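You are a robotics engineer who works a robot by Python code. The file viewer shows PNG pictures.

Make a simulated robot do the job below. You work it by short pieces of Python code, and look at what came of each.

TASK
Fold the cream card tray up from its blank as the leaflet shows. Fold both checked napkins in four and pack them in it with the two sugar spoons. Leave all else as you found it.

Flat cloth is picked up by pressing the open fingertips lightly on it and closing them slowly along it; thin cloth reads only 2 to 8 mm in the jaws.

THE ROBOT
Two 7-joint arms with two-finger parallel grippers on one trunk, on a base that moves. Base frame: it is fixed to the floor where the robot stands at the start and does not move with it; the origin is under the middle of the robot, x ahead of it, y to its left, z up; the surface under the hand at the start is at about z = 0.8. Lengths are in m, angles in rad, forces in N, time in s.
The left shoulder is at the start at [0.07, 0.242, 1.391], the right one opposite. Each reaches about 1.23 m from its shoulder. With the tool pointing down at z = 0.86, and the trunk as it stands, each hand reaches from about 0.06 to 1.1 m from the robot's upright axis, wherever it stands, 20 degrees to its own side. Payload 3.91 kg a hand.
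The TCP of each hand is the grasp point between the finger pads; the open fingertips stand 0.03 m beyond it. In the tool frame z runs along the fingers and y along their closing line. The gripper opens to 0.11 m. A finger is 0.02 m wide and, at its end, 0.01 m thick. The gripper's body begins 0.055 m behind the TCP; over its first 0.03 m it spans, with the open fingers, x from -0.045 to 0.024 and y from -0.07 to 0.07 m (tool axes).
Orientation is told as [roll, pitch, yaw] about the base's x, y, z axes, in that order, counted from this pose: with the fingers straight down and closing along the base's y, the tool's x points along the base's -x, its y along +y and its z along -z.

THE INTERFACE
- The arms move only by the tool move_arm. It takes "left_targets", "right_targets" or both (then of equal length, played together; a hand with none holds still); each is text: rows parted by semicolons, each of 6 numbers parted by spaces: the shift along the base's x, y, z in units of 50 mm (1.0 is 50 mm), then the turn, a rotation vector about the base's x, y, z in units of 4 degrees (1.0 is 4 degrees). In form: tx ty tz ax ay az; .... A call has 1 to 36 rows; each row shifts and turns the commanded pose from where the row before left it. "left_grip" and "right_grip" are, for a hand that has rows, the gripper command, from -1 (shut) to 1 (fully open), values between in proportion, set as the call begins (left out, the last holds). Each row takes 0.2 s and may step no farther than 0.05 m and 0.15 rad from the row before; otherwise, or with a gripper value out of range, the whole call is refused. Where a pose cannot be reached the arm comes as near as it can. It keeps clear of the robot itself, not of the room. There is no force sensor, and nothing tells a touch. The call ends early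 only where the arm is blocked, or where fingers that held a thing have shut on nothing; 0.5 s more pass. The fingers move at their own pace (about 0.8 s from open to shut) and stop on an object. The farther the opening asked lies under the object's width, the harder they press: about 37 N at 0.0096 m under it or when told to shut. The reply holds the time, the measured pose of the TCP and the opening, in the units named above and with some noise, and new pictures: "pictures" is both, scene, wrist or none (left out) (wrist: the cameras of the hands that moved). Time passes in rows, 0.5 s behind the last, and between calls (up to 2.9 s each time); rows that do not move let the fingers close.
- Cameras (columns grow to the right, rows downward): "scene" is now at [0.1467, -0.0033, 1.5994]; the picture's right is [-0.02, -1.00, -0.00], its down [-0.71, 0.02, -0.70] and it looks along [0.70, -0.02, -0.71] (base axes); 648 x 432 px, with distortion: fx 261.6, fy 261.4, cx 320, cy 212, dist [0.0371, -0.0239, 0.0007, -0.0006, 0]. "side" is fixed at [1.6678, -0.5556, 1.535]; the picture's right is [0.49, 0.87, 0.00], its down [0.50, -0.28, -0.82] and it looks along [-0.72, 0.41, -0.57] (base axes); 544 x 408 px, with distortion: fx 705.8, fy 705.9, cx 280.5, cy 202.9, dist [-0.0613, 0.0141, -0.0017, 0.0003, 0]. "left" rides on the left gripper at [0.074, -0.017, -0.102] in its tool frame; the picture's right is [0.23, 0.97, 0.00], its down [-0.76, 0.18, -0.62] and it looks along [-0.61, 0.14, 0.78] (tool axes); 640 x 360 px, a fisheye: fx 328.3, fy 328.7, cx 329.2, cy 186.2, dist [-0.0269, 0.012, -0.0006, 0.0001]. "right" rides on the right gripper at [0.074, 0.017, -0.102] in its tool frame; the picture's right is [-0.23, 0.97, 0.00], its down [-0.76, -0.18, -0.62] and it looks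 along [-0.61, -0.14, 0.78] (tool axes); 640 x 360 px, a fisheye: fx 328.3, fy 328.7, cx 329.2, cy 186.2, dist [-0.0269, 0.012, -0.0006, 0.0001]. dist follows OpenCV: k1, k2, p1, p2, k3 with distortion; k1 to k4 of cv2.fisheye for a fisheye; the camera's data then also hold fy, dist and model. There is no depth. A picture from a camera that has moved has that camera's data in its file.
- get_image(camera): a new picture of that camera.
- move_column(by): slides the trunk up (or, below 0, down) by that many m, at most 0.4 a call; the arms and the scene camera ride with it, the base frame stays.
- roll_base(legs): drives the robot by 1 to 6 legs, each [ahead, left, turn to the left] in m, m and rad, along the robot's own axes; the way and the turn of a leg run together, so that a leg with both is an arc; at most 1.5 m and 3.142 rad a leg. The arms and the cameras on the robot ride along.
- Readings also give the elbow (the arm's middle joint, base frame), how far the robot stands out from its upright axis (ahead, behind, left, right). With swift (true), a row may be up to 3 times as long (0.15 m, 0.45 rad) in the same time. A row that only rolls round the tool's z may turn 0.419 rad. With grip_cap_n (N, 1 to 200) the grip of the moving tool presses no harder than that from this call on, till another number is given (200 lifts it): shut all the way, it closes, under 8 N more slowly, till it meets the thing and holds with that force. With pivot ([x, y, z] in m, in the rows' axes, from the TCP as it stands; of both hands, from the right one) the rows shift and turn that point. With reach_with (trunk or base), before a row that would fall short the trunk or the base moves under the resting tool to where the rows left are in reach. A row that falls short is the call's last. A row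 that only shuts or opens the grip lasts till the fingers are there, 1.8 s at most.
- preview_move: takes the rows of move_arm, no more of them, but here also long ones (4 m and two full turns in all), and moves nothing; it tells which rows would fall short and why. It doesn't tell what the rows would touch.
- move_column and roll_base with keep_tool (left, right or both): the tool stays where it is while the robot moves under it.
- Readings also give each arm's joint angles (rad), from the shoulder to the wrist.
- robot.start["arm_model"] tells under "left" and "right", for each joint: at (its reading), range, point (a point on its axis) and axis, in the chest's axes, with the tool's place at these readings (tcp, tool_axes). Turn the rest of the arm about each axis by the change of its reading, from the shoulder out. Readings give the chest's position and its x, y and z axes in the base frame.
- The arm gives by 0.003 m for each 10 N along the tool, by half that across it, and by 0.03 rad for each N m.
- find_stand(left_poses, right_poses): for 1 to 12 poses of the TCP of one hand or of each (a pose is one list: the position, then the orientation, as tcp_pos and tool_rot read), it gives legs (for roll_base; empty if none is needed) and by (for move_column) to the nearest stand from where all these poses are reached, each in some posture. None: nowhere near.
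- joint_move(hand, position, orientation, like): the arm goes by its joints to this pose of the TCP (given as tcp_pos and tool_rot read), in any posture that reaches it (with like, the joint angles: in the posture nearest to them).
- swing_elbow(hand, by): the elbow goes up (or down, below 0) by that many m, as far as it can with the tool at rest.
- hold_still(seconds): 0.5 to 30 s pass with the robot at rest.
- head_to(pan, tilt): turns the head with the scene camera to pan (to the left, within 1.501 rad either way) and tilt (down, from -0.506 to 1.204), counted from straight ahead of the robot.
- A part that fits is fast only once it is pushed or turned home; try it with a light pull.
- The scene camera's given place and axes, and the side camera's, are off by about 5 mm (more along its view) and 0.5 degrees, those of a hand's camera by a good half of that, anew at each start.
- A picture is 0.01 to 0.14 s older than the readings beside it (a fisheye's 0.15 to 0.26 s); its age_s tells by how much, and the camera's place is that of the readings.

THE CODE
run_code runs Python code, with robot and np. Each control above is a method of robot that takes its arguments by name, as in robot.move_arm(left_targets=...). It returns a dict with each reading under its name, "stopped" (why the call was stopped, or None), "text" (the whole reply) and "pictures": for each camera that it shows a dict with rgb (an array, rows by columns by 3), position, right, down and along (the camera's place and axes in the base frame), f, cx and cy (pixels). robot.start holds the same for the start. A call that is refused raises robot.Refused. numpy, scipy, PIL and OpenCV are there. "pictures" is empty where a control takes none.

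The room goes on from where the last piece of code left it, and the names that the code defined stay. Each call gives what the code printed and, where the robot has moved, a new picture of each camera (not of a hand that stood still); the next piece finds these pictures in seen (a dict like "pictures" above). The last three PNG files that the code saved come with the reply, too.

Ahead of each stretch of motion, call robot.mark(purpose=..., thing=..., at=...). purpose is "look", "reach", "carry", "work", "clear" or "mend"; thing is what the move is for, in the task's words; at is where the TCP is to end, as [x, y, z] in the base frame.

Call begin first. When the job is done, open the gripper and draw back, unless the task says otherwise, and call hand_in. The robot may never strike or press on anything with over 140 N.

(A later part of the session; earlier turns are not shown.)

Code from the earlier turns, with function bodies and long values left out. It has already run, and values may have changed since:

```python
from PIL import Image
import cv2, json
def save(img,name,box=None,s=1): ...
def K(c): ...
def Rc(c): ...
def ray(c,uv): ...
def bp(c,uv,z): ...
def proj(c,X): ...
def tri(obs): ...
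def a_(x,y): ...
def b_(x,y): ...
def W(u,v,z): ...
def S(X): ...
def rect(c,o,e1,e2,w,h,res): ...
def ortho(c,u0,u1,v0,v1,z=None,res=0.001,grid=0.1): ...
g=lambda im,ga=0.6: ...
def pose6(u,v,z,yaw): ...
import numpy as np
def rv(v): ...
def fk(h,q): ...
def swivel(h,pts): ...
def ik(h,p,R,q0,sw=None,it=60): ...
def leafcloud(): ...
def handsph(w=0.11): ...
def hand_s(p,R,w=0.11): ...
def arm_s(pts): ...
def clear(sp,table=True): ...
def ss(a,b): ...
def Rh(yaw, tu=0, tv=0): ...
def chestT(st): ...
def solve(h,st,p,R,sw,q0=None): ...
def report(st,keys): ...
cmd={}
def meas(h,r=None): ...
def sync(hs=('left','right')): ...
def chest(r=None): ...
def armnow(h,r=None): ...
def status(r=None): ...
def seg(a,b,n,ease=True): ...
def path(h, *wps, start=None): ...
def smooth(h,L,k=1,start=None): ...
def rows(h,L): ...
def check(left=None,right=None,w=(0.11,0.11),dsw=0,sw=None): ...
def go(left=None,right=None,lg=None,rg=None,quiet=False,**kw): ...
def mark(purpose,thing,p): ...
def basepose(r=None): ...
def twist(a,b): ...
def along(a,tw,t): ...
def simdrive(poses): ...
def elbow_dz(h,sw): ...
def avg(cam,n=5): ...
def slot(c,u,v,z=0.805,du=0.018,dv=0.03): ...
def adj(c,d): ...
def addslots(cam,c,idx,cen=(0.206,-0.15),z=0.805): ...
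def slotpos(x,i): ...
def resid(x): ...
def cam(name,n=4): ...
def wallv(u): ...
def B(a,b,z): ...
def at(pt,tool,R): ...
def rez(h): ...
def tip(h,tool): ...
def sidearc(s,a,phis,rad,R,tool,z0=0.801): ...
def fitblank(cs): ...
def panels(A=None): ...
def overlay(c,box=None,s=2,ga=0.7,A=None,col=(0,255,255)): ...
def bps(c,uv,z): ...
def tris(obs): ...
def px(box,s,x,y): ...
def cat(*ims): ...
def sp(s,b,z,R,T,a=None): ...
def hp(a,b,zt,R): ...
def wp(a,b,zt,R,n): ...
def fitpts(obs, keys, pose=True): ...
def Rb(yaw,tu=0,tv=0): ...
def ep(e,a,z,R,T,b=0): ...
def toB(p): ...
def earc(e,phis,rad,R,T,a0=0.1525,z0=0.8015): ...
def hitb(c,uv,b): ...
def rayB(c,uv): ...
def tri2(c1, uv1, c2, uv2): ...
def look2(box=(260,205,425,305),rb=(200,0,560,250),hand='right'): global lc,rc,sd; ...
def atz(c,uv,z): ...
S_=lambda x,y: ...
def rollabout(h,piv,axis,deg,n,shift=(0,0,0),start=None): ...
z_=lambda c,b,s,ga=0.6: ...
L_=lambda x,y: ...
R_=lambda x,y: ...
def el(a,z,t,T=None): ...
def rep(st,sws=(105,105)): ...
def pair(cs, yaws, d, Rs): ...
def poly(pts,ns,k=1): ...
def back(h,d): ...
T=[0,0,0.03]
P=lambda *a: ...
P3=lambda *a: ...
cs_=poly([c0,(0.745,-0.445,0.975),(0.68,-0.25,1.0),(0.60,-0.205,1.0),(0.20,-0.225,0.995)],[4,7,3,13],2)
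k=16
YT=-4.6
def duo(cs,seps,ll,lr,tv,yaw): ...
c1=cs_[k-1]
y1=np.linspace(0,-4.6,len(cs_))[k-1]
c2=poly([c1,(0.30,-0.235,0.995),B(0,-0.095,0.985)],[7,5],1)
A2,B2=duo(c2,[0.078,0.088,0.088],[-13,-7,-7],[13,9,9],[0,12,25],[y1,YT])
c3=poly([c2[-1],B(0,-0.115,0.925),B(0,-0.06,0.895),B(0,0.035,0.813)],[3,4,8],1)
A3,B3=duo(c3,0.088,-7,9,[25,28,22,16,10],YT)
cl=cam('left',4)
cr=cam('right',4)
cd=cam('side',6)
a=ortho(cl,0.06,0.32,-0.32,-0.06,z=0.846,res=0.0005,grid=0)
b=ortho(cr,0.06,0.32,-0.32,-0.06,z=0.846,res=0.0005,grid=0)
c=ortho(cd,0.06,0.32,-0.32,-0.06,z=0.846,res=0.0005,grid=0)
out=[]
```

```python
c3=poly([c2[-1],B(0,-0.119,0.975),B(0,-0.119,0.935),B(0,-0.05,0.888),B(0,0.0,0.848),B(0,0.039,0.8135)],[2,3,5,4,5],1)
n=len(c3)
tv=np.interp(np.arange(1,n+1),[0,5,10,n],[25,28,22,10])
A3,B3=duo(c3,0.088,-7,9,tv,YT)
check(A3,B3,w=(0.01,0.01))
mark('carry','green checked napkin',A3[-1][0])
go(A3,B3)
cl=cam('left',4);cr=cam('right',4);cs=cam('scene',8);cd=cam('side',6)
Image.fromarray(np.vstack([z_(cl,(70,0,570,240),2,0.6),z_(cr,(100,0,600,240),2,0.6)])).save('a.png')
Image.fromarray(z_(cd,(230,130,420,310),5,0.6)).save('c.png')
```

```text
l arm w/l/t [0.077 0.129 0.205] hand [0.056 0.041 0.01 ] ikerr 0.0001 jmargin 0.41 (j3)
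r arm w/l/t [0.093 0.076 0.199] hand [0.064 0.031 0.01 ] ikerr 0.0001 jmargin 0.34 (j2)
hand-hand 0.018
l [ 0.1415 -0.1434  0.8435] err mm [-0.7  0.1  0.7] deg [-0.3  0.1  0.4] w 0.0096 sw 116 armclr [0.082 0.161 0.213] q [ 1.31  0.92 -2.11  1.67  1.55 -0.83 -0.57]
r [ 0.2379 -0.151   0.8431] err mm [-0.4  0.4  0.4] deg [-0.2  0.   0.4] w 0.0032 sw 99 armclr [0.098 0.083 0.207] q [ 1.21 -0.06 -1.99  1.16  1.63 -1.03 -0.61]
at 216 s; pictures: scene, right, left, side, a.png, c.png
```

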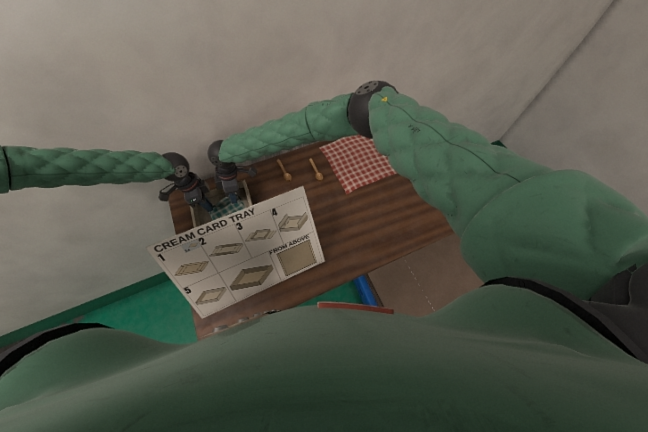

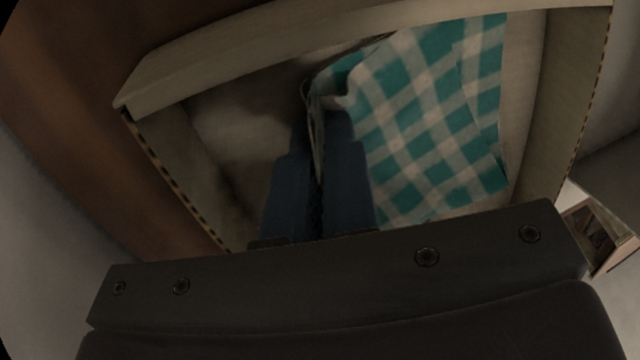

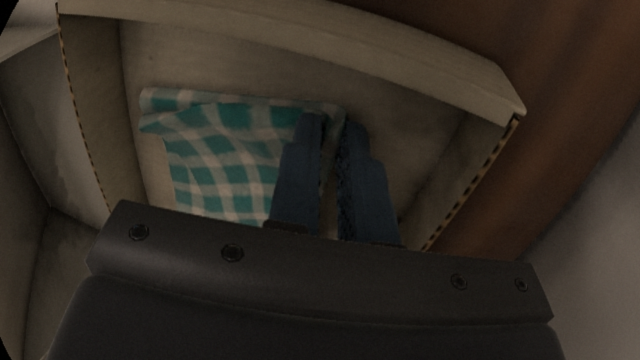

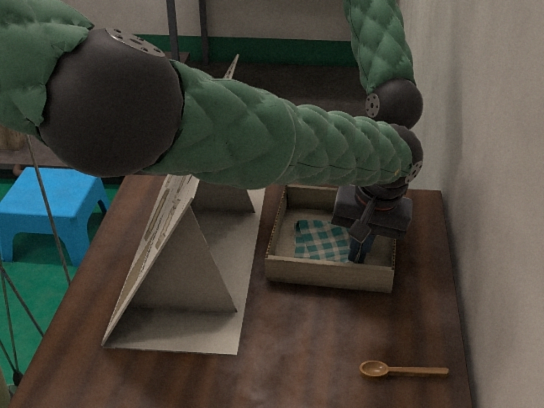

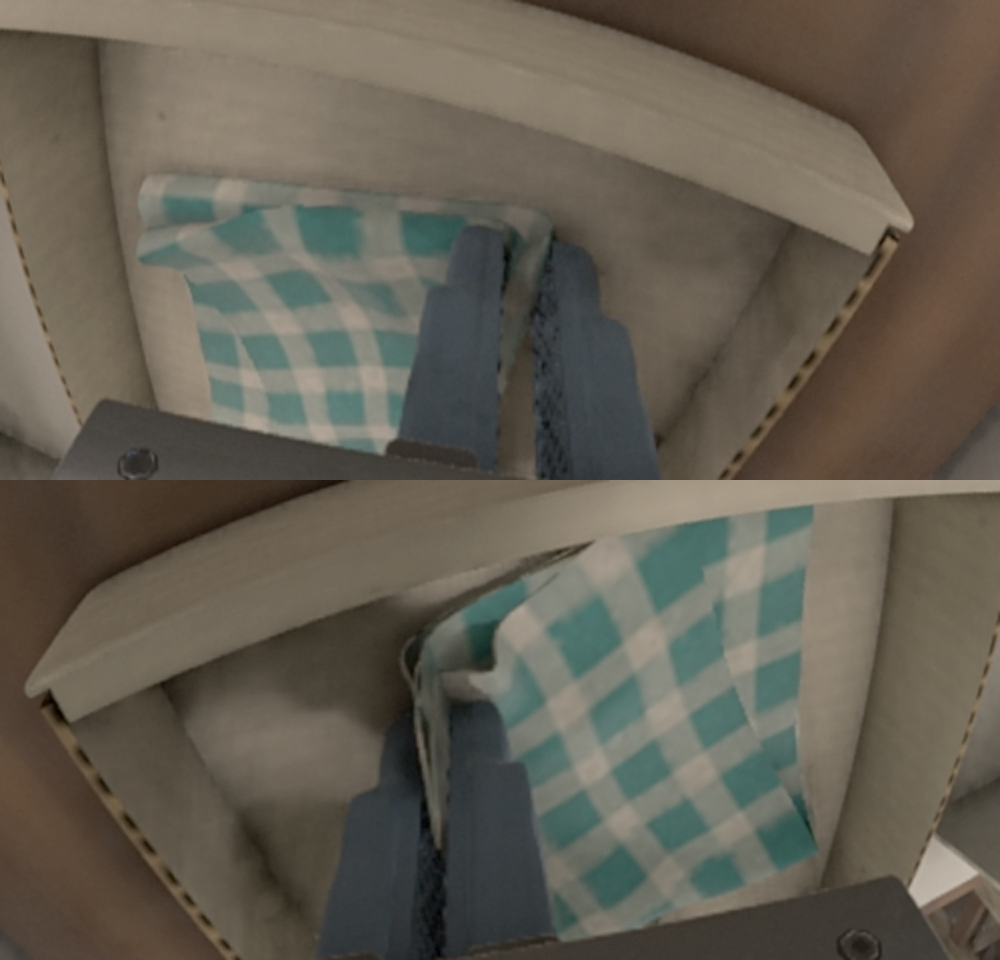

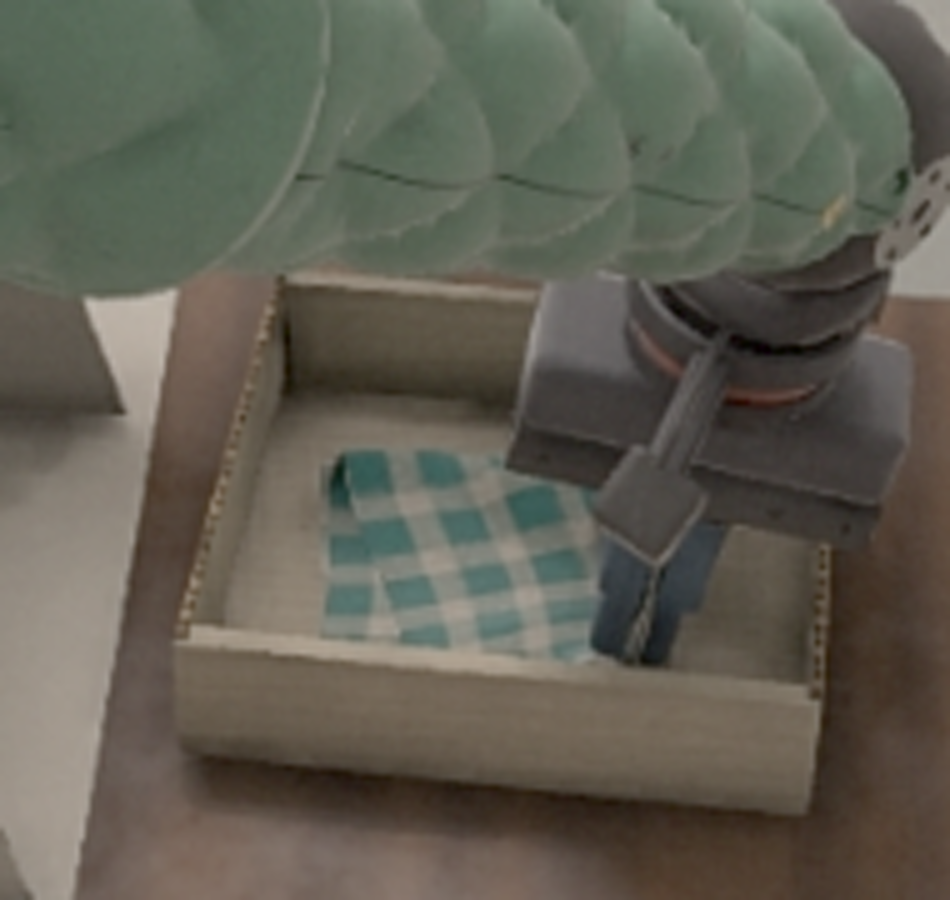

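```python
c4=poly([c3[-1],B(0,0.041,0.8145),B(0,0.052,0.826),B(0,0.062,0.842),B(0,0.069,0.862),B(0,0.03,0.93)],[2,2,2,1,3],0)
n=len(c4)
A4,B4=duo(c4,np.interp(np.arange(1,n+1),[0,7,n],[0.088,0.088,0.11]),-7,9,np.interp(np.arange(1,n+1),[0,3,7,n],[10,10,5,0]),YT)
check(A4,B4,w=(0.022,0.022))
mark('clear','green checked napkin',A4[-1][0])
go(A4,B4,lg=0.022,rg=0.02)
def traylook(z=0.806,names=('left','right','side'),res=0.0005):
    out=[]
    for nme in names:
        c=cam(nme,6)
        im=rect(c,W(*B(-0.11,0.11,z)),W(*B(1,0,z))-W(*B(0,0,z)),W(*B(0,-1,z))-W(*B(0,0,z)),0.22,0.22,res)
        im=g(im,0.55).copy();ov=im.copy()
        for t in np.arange(-0.1,0.101,0.02):
            x=int(round((t+0.11)/res));cv2.line(ov,(x,0),(x,im.shape[0]),(0,255,255),1);cv2.line(ov,(0,x),(im.shape[1],x),(0,255,255),1)
        im=cv2.addWeighted(im,0.8,ov,0.2,0)
        for t in np.arange(-0.08,0.101,0.04):
            x=int(round((t+0.11)/res));cv2.putText(im,'%.2f'%t,(x,12),0,0.4,(255,255,0),1);cv2.putText(im,'%.2f'%(-t),(0,x),0,0.4,(255,255,0),1)
        out.append(im)
    return cat(*out)
Image.fromarray(traylook()).save('a.png')
cl=cam('left',4);cr=cam('right',4)
Image.fromarray(np.vstack([z_(cl,(70,0,570,240),2,0.6),z_(cr,(100,0,600,240),2,0.6)])).save('b.png')
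```

```text
l arm w/l/t [0.065 0.164 0.208] hand [0.036 0.134 0.01 ] ikerr 0.0001 jmargin 0.32 (j3)
r arm w/l/t [0.082 0.081 0.2  ] hand [0.044 0.122 0.01 ] ikerr 0.0001 jmargin 0.34 (j2)
hand-hand 0.018
l [ 0.1304 -0.1577  0.9613] err mm [ 0.2 -0.9  1.5] deg [-0.4  0.2 -0. ] w 0.0216 sw 112 armclr [0.129 0.171 0.33 ] q [ 1.46  1.08 -2.11  1.94  1.3  -0.89 -0.36]
r [ 0.2479 -0.1667  0.9603] err mm [-0.2 -0.4  0.7] deg [-0.1 -0.1  0.1] w 0.0202 sw 103 armclr [0.143 0.147 0.324] q [ 1.4   0.04 -2.01  1.49  1.46 -0.97 -0.33]
at 219 s; pictures: scene, right, left, side, a.png, b.png
```

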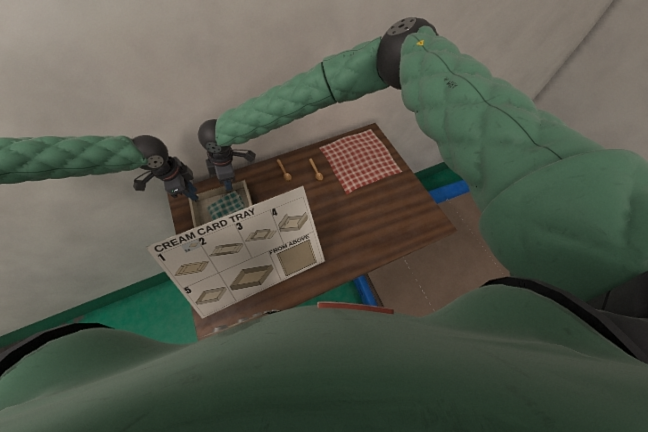

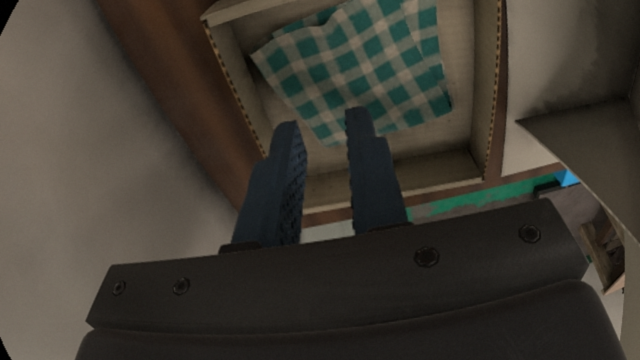

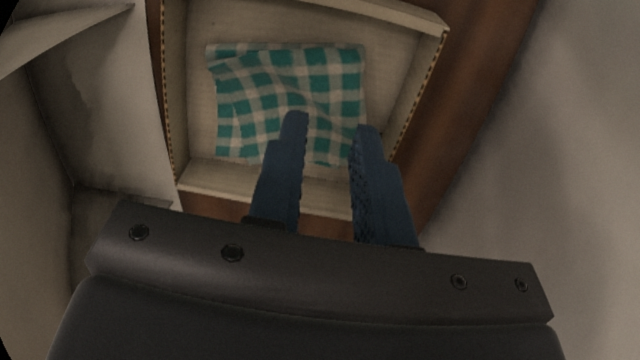

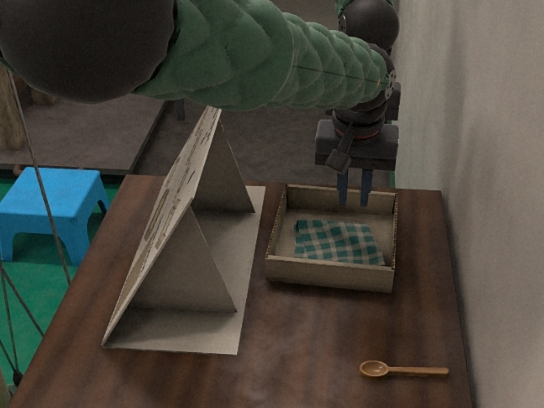

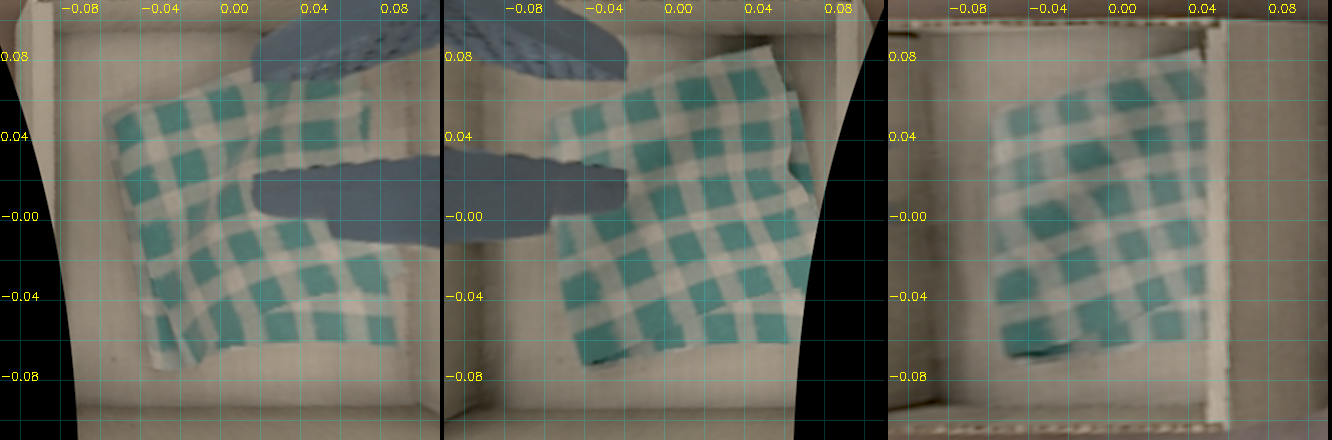

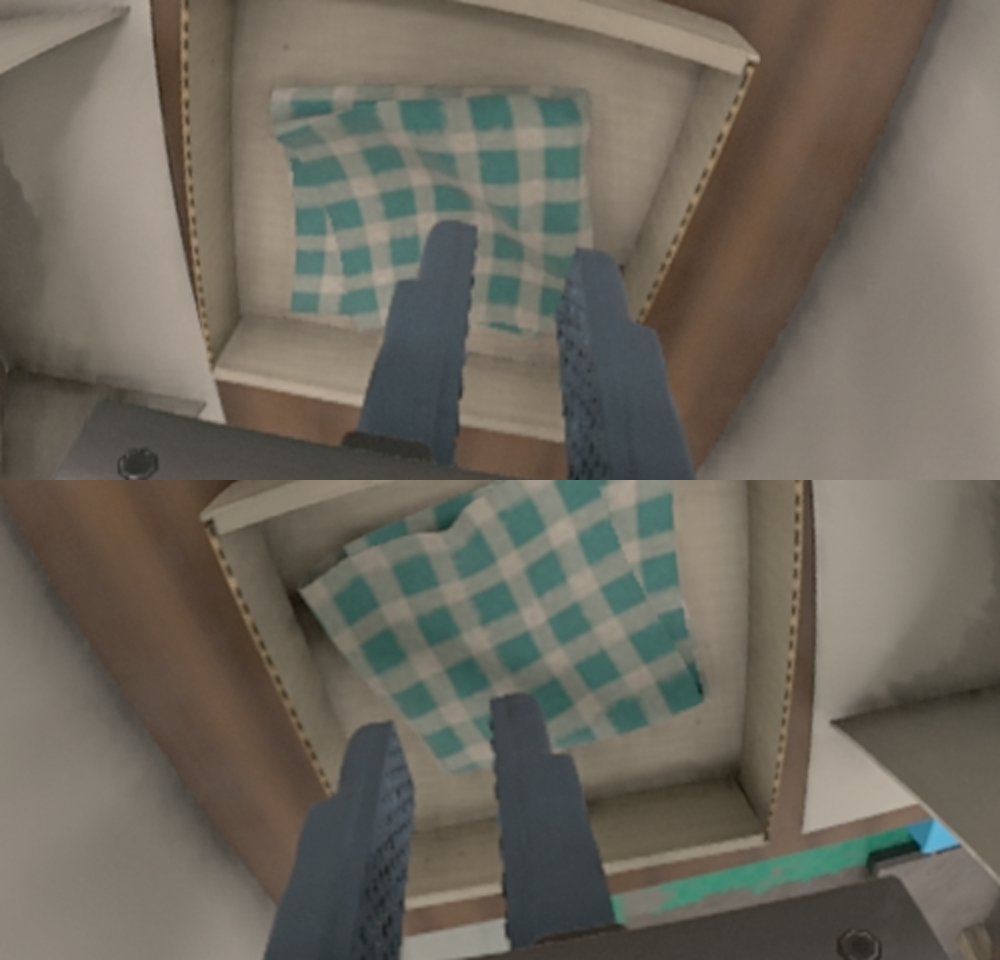

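```python
cl=cam('left',16);cr=cam('right',16);cd=cam('side',16);cs=cam('scene',16)
Image.fromarray(z_(cl,(190,30,390,200),5,0.55)).save('a.png')
Image.fromarray(z_(cr,(230,0,470,170),4.2,0.55)).save('b.png')
Image.fromarray(traylook(names=('left','scene'),res=0.00035)).save('c.png')
```

```text
at 219 s; pictures: a.png, b.png, c.png
```

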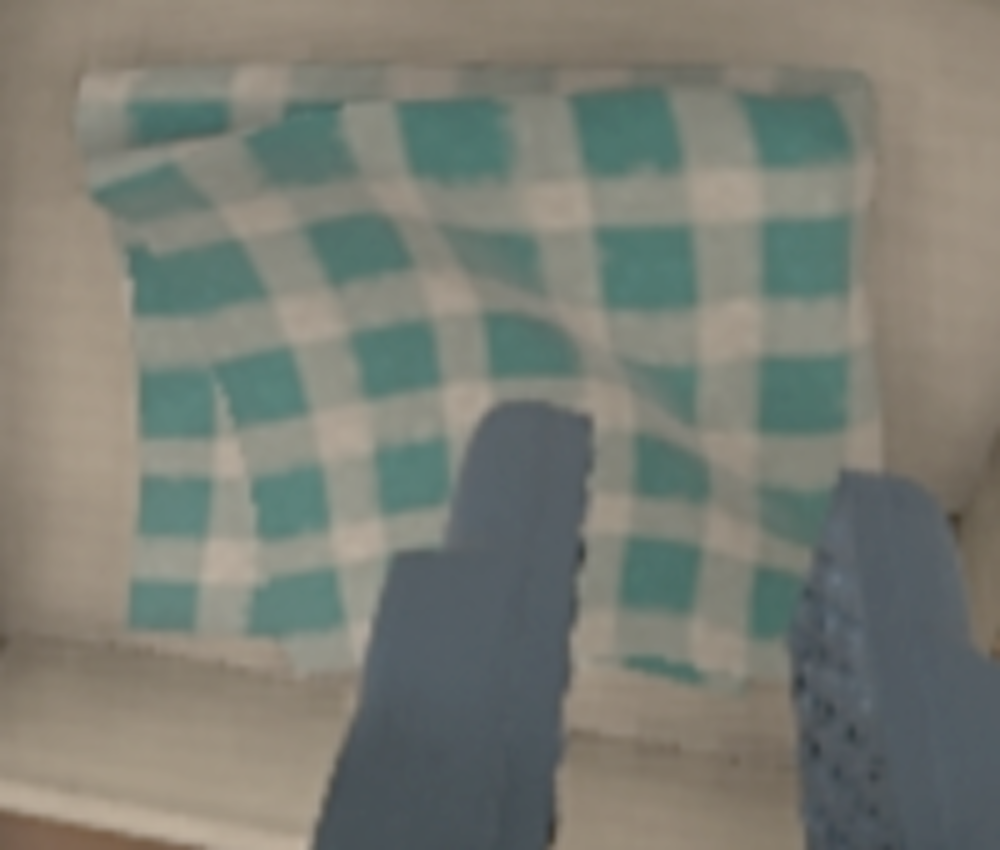

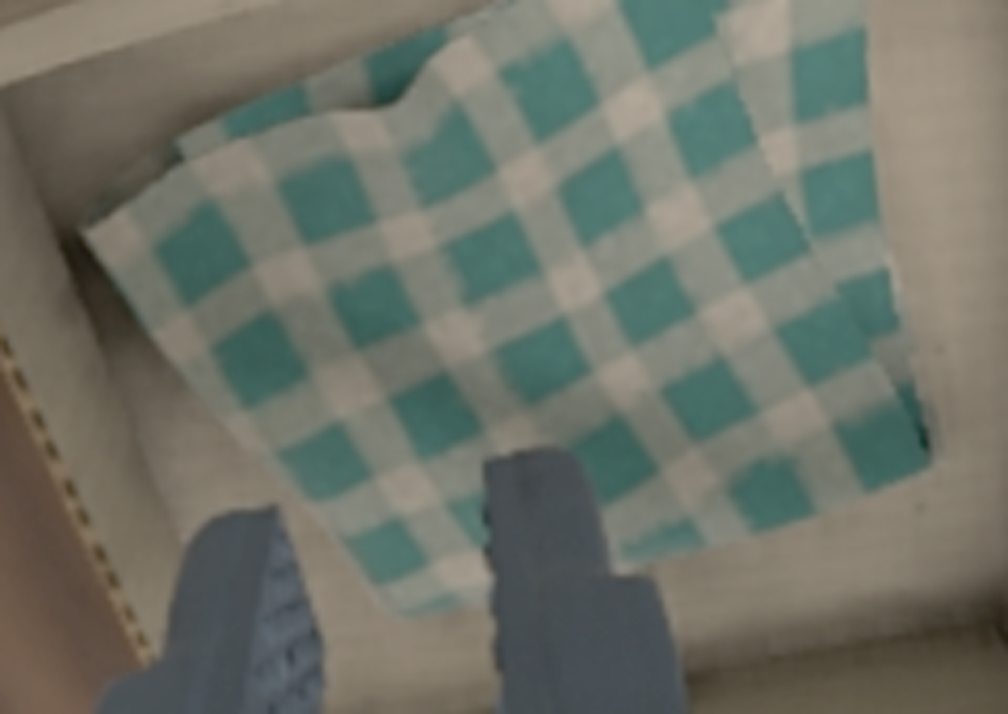

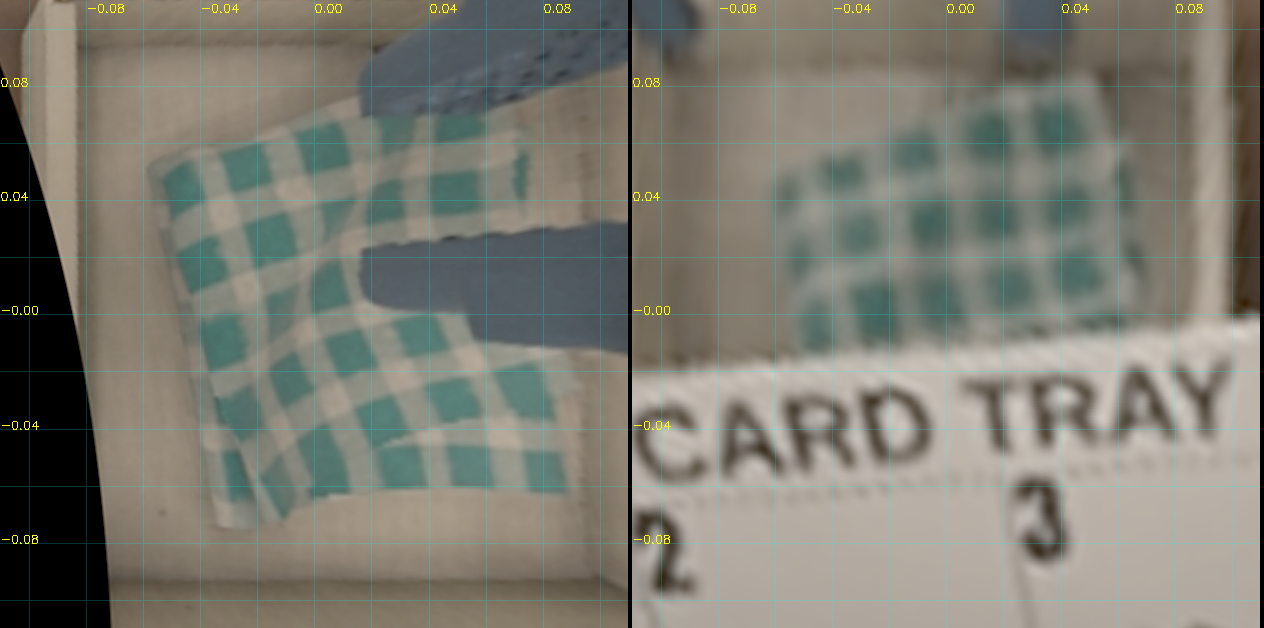

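```python
RT=Rh(180+YT,2)
PT=lambda a,b,z:at(B(a,b,z),T,RT)
Lr=path('right',(PT(0.056,0.023,0.845),RT,4))
Ll=path('left',(cmd['left'][0]+[-0.0,0,0.0],cmd['left'][1],4))
check(Ll,Lr,w=(0.022,0.036))
mark('mend','green checked napkin',PT(0.056,0.023,0.8085))
go(None,Lr,rg=0.036)
cl=cam('left',8);cr=cam('right',8)
Image.fromarray(z_(cr,(200,0,480,200),3.6,0.5)).save('b.png')
Image.fromarray(traylook(z=0.807,names=('left','right'),res=0.00035)).save('c.png')
```

```text
l arm w/l/t [0.121 0.174 0.323] hand [0.086 0.134 0.129] ikerr 0.0000 jmargin 0.46 (j3)
r arm w/l/t [0.137 0.094 0.238] hand [0.096 0.123 0.044] ikerr 0.0000 jmargin 0.36 (j2)
hand-hand 0.037
l [ 0.1307 -0.1572  0.9611] err mm [ 0.5 -0.4  1.3] deg [-0.4  0.  -0. ] w 0.0216 sw 112 armclr [0.128 0.171 0.329] q [ 1.46  1.08 -2.11  1.94  1.3  -0.89 -0.36]
r [ 0.2452 -0.1731  0.8754] err mm [ 0.3 -0.1  0.4] deg [0.2 0.1 0.2] w 0.0362 sw 105 armclr [0.147 0.097 0.245] q [ 1.32 -0.04 -2.09  1.36  1.4  -1.   -0.31]
at 221 s; pictures: scene, right, side, b.png, c.png
```

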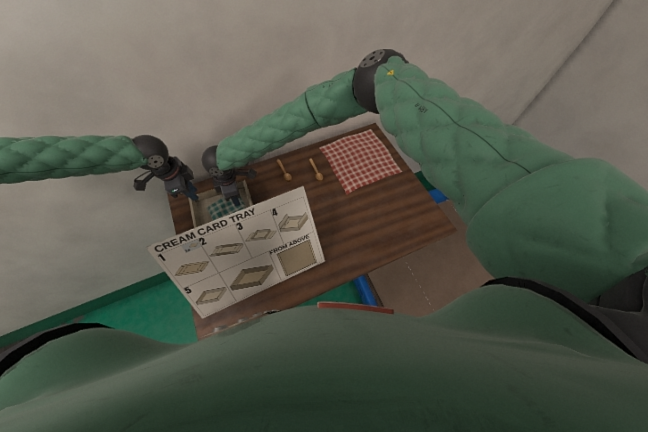

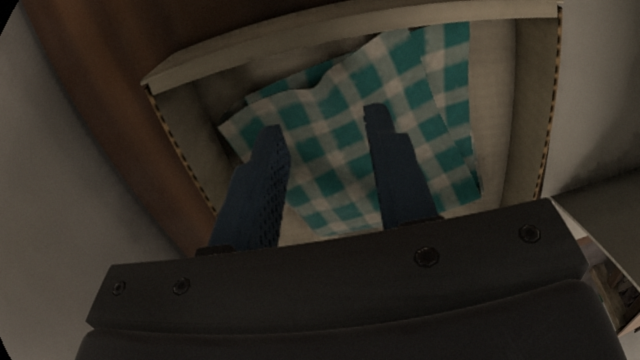

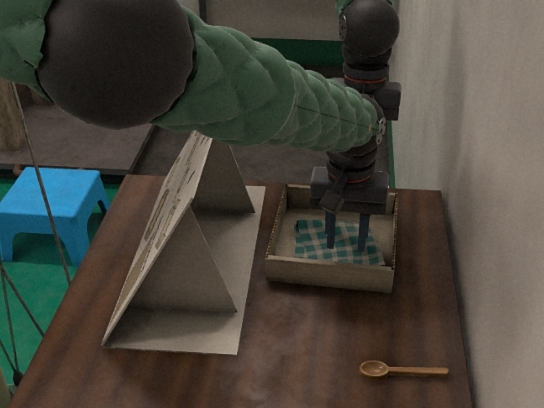

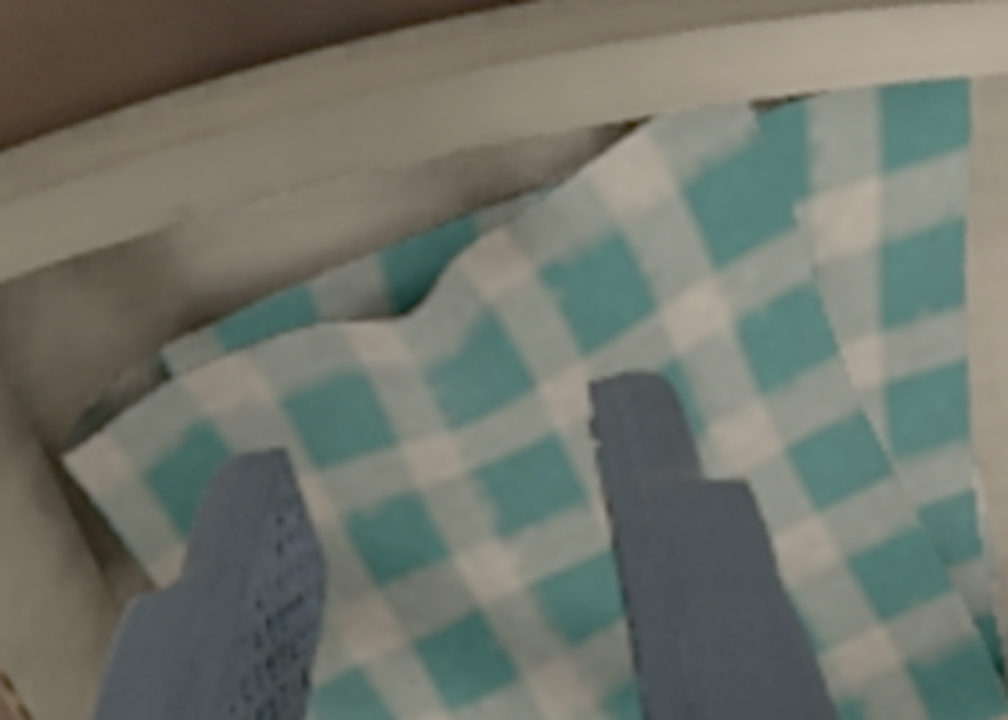

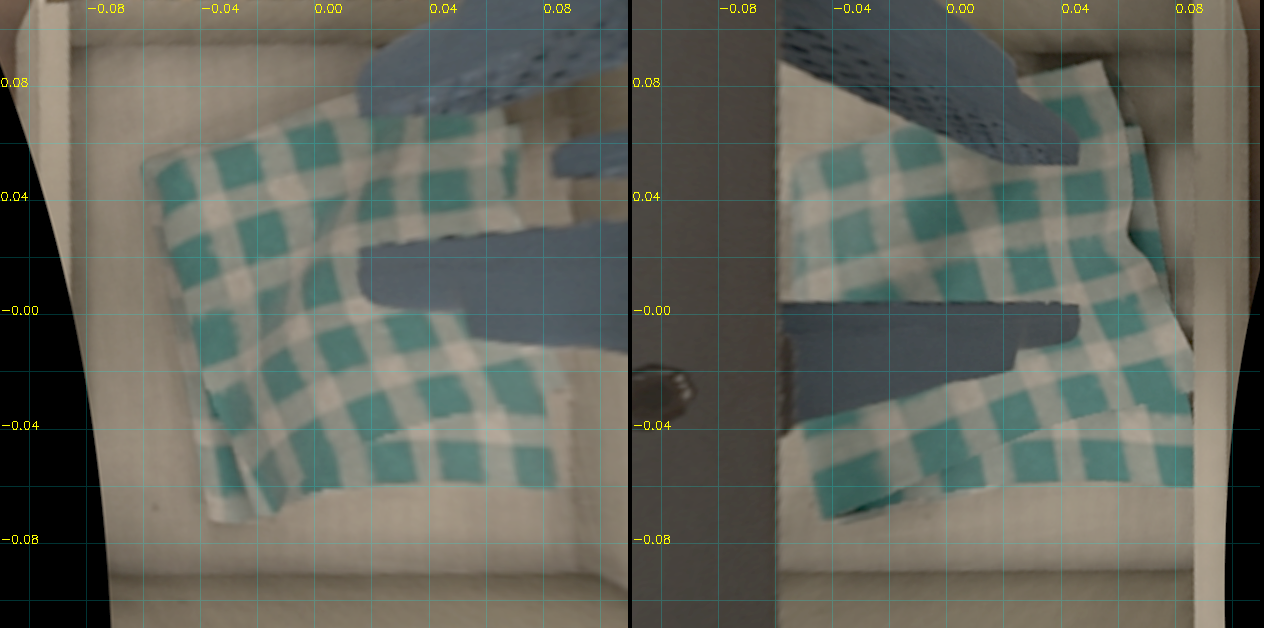

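```python
Lr=path('right',(PT(0.057,0.027,0.815),RT,2),(PT(0.057,0.027,0.8074),RT,2))
go(None,Lr,rg=0.036)
print(tip('right',T))
go(None,[cmd['right']]*6,rg=0,grip_cap_n=7)
cl=cam('left',8);cr=cam('right',8)
Image.fromarray(z_(cr,(200,0,480,200),3.6,0.5)).save('b.png')
Image.fromarray(traylook(z=0.807,names=('left','right'),res=0.00035)).save('c.png')
```

```text
l [ 0.1307 -0.1573  0.9612] err mm [ 0.5 -0.5  1.4] deg [-0.4  0.2 -0. ] w 0.0216 sw 112 armclr [0.128 0.171 0.329] q [ 1.46  1.08 -2.11  1.94  1.3  -0.89 -0.36]
r [ 0.2464 -0.1691  0.8379] err mm [ 0.2 -0.   0.5] deg [-0.1  0.1  0.2] w 0.0362 sw 105 armclr [0.144 0.076 0.207] q [ 1.27 -0.06 -2.11  1.29  1.4  -0.97 -0.35]
[ 0.2453 -0.1692  0.8079]
l [ 0.1308 -0.1573  0.9612] err mm [ 0.6 -0.5  1.4] deg [-0.4  0.2 -0. ] w 0.0216 sw 112 armclr [0.128 0.171 0.329] q [ 1.46  1.08 -2.11  1.94  1.3  -0.89 -0.36]
r [ 0.2469 -0.1682  0.8375] err mm [0.6 0.9 0.1] deg [-0.1  0.   0.2] w 0.0020 sw 105 armclr [0.142 0.077 0.207] q [ 1.27 -0.06 -2.1   1.29  1.4  -0.97 -0.35]
at 226 s; pictures: scene, right, side, b.png, c.png
```

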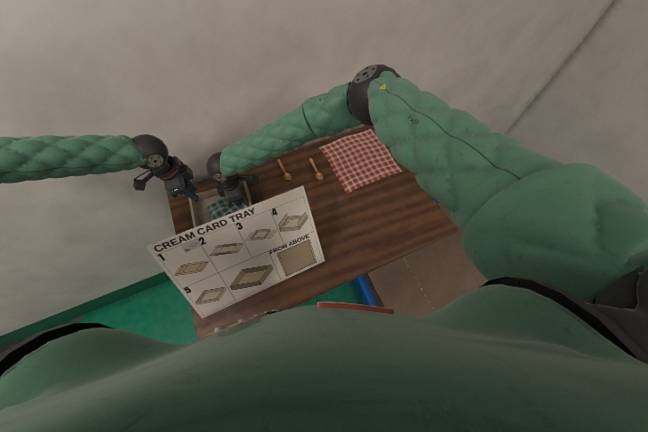

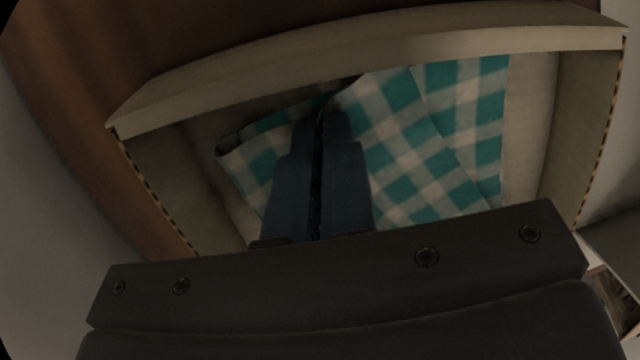

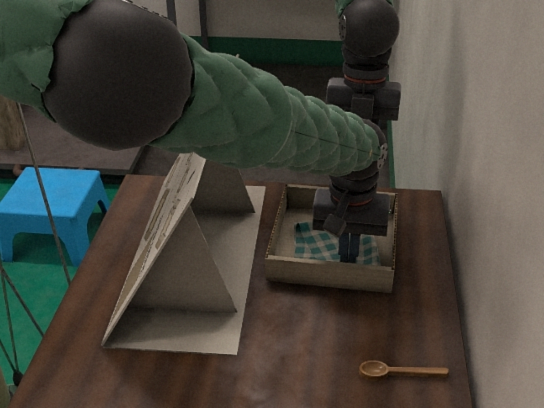

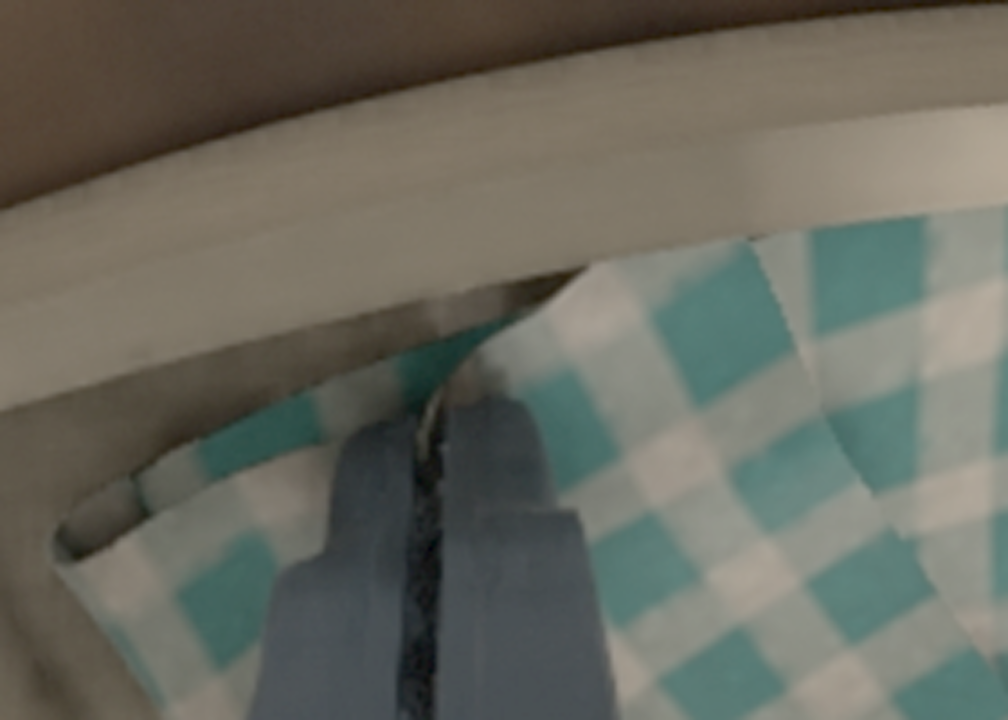

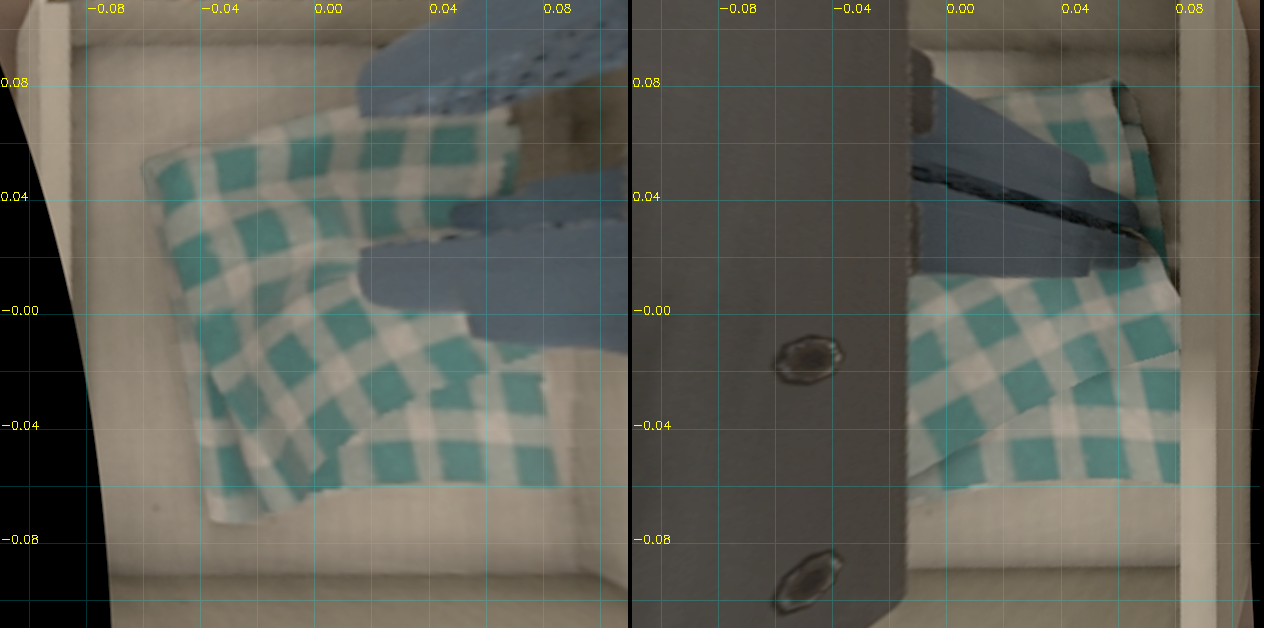

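```python
Lr=path('right',(PT(0.057,0.025,0.8095),RT,1),(PT(0.052,0.005,0.8095),RT,4),(PT(0.052,0.005,0.8075),RT,1))
mark('mend','green checked napkin',PT(0.049,-0.007,0.8075))
go(None,Lr,rg=0,quiet=True)
cr=cam('right',4);a=z_(cr,(200,0,520,220),3,0.5)
Lr=path('right',(PT(0.050,-0.006,0.8075),RT,3),(PT(0.050,-0.006,0.8075),RT,1),(PT(0.050,-0.008,0.82),RT,1),(PT(0.052,0.0,0.87),RT,2))
go(None,Lr,rg=0.026)
cr=cam('right',8)
Image.fromarray(np.vstack([a,z_(cr,(200,0,520,220),3,0.5)])).save('b.png')
Image.fromarray(traylook(z=0.807,names=('left','right','side'),res=0.0005)).save('c.png')
```

```text
l [ 0.1308 -0.1574  0.9612] err mm [ 0.7 -0.6  1.4] deg [-0.4  0.2 -0. ] w 0.0216 sw 112 armclr [0.128 0.171 0.329] q [ 1.46  1.08 -2.11  1.94  1.3  -0.89 -0.36]
r [ 0.24   -0.1951  0.9007] err mm [0.9 0.5 0.7] deg [-0.1 -0.1  0.1] w 0.0260 sw 106 armclr [0.167 0.1   0.269] q [ 1.36 -0.03 -2.09  1.46  1.4  -1.01 -0.24]
at 229 s; pictures: scene, right, side, b.png, c.png
```

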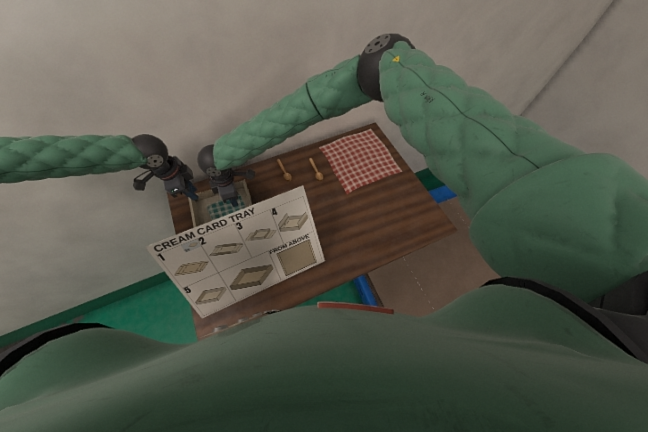

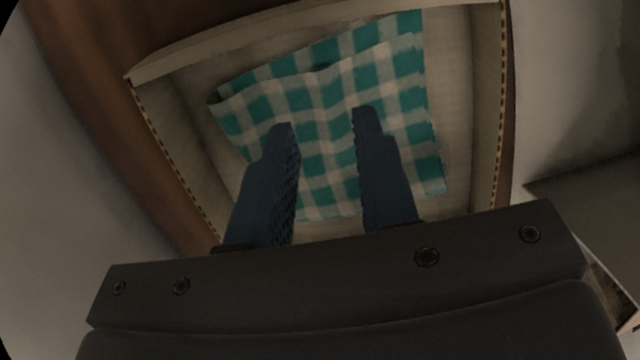

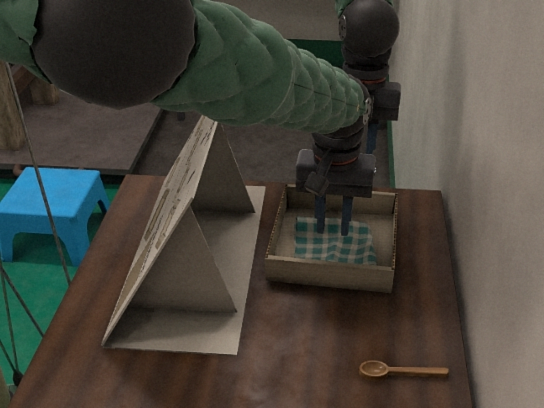

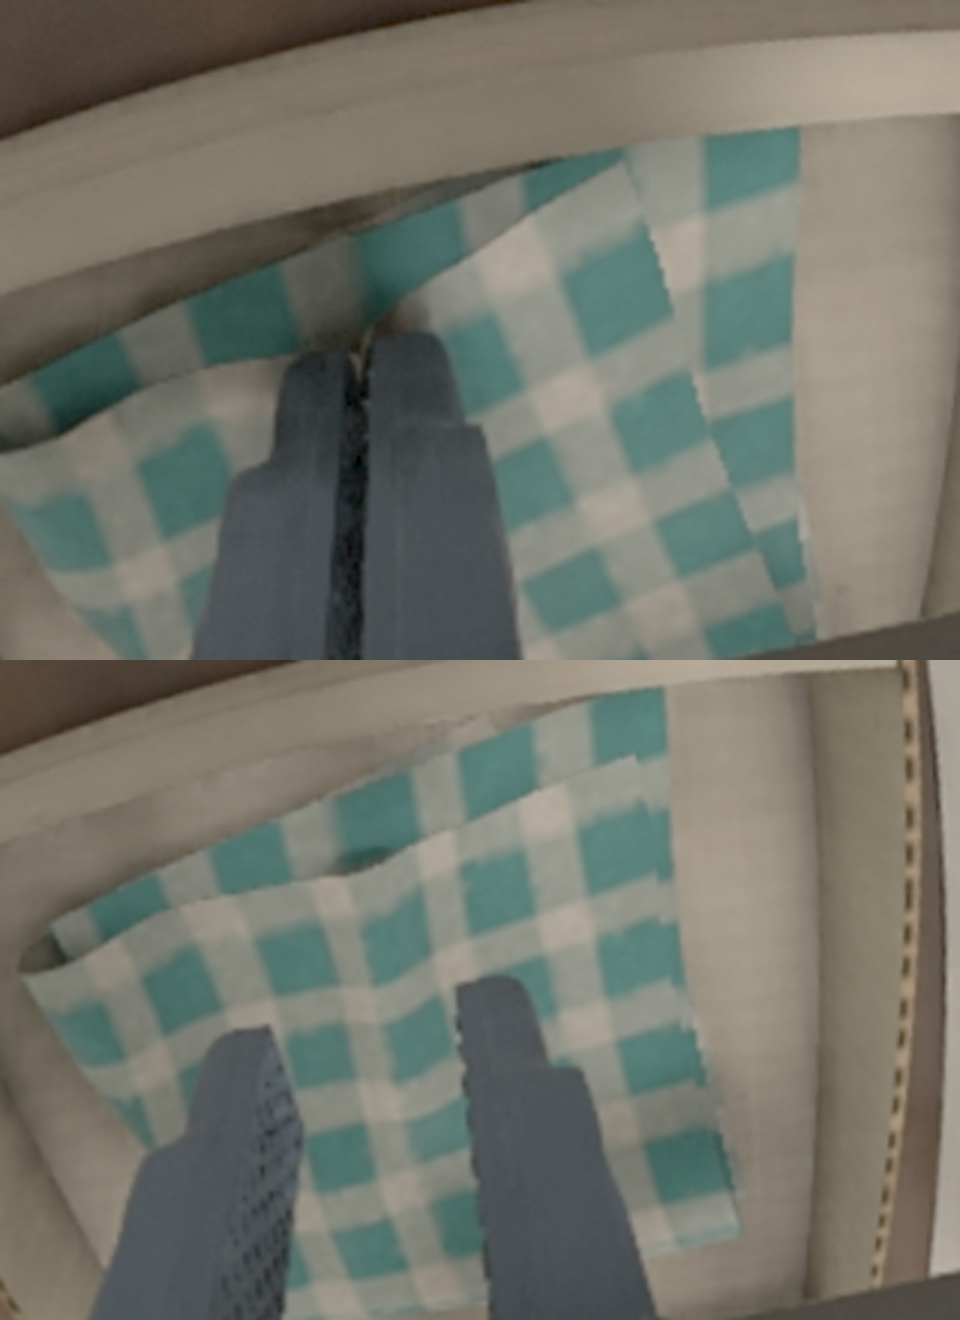

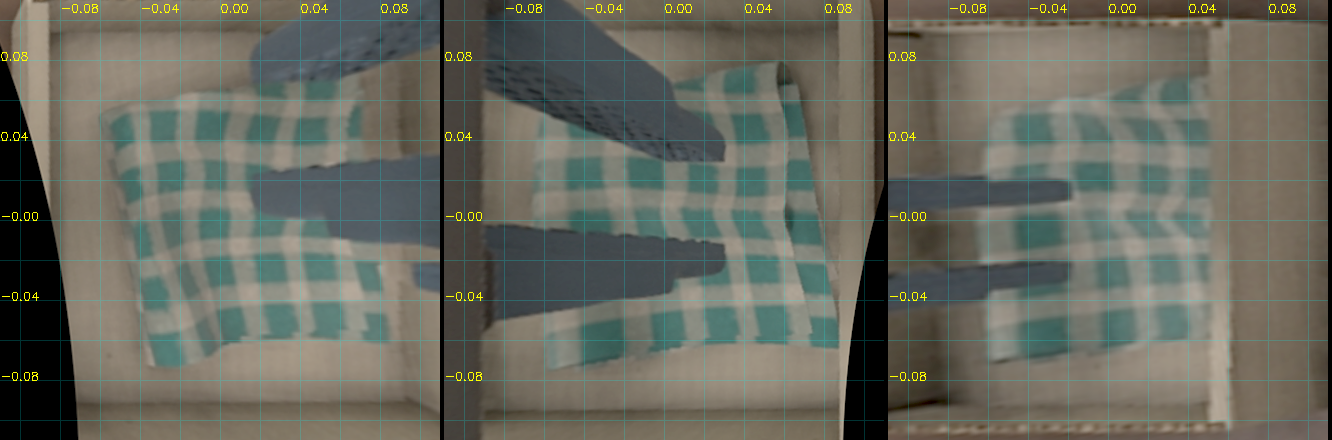

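```python
RL0=Rh(0,0);RR0=Rh(180,0)
Ll=path('left',(at([0.30,-0.17,0.95],T,RL0),RL0,6),(at([0.655,-0.172,0.90],T,RL0),RL0,11))
Lr=path('right',(at([0.27,-0.19,0.92],T,RR0),RR0,2),(at([0.50,-0.18,0.94],T,RR0),RR0,5),(at([0.88,-0.174,0.90],T,RR0),RR0,10))
Ll=smooth('left',Ll,1);Lr=smooth('right',Lr,1)
check(Ll,Lr,w=(0.045,0.045))
print(np.abs(np.diff([p for p,R in [cmd['right']]+Lr],axis=0)).max(0),np.linalg.norm(np.diff([p for p,R in [cmd['right']]+Lr],axis=0),axis=1).max())
# fold 1 and fold 2 preview
cc=poly([(0.768,-0.173,0.90),(0.768,-0.173,0.80),(0.768,-0.185,0.93),(0.76,-0.215,0.925),(0.75,-0.33,0.809)],[3,5,2,6],1)
F1,G1=duo(cc,0.217,0,0,np.interp(np.arange(len(cc)),[0,8,15],[0,0,-25]),0)
check(Ll+F1,Lr+G1,w=(0.045,0.045))
cc2=poly([cc[-1],(0.75,-0.36,0.86),(0.75,-0.29,0.90),(0.75,-0.29,0.80),(0.75,-0.29,0.99),(0.50,-0.21,1.0)],[3,12,3,5,12],1)
yw=np.interp(np.arange(len(cc2)),[2,14,22,34],[0,90,90,0]);sp=np.interp(np.arange(len(cc2)),[2,14],[0.217,0.08])
F2,G2=duo(cc2,sp,np.interp(np.arange(len(cc2)),[2,14],[0,-10]),np.interp(np.arange(len(cc2)),[2,14],[0,15]),np.interp(np.arange(len(cc2)),[2,10],[-25,0]),yw)
check(Ll+F1+F2,Lr+G1+G2,w=(0.045,0.045))
```

```text
l arm w/l/t [0.111 0.166 0.293] hand [0.088 0.118 0.099] ikerr 0.0000 jmargin 0.43 (j3)
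r arm w/l/t [0.146 0.116 0.288] hand [0.09  0.101 0.094] ikerr 0.0000 jmargin 0.40 (j2)
hand-hand 0.006
[0.046  0.0028 0.025 ] 0.04621688003316541
l arm w/l/t [0.111 0.036 0.185] hand [ 0.088  0.1   -0.005] ikerr 0.0000 jmargin 0.30 (j3)
r arm w/l/t [0.144 0.116 0.184] hand [ 0.089  0.101 -0.005] ikerr 0.0000 jmargin 0.40 (j2)
hand-hand 0.006
l arm w/l/t [0.107 0.036 0.185] hand [ 0.088  0.05  -0.005] ikerr 0.0000 jmargin 0.19 (j2)
r arm w/l/t [0.144 0.116 0.184] hand [ 0.089  0.101 -0.005] ikerr 0.0000 jmargin 0.31 (j7)
hand-hand 0.006
at 229 s; pictures: none, as the robot has not moved
```

```python
Ll=path('left',(cmd['left'][0]+[0.005,0,0.01],cmd['left'][1],2),(at([0.30,-0.17,0.95],T,RL0),RL0,5),(at([0.655,-0.172,0.90],T,RL0),RL0,10))
Lr=path('right',(at([0.28,-0.19,0.92],T,RT),RT,2),(at([0.50,-0.18,0.94],T,RR0),RR0,5),(at([0.88,-0.174,0.90],T,RR0),RR0,10))
Ll=smooth('left',Ll,1);Lr=smooth('right',Lr,1)
check(Ll,Lr,w=(0.045,0.045))
mark('reach','red checked napkin',at([0.66,-0.172,0.80],T,RL0))
go(Ll,Lr,lg=0.045,rg=0.045)
cl=cam('left',6);cr=cam('right',6)
a=ortho(cl,0.61,0.93,-0.33,-0.01,z=0.801,res=0.0006,grid=0.02);b=ortho(cr,0.61,0.93,-0.33,-0.01,z=0.801,res=0.0006,grid=0.02)
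Image.fromarray(cat(g(a,0.7),g(b,0.7))).save('a.png')
```

```text
l arm w/l/t [0.111 0.166 0.293] hand [0.086 0.118 0.099] ikerr 0.0000 jmargin 0.43 (j3)
r arm w/l/t [0.146 0.116 0.287] hand [0.09  0.101 0.094] ikerr 0.0000 jmargin 0.41 (j2)
hand-hand 0.048
l [ 0.6572 -0.1724  0.9305] err mm [ 2.2 -0.4  0.5] deg [-0.3  0.1  0.1] w 0.0446 sw 102 armclr [0.127 0.174 0.298] q [ 1.34  0.13 -1.95  1.29  1.44 -1.12  0.  ]
r [ 0.8819 -0.1728  0.9296] err mm [ 1.9  1.2 -0.4] deg [ 0.1  0.3 -0.1] w 0.0450 sw 117 armclr [0.15  0.426 0.303] q [ 1.47  0.69 -2.12  1.33  1.64 -0.94 -1.26]
at 234 s; pictures: scene, right, left, side, a.png
```

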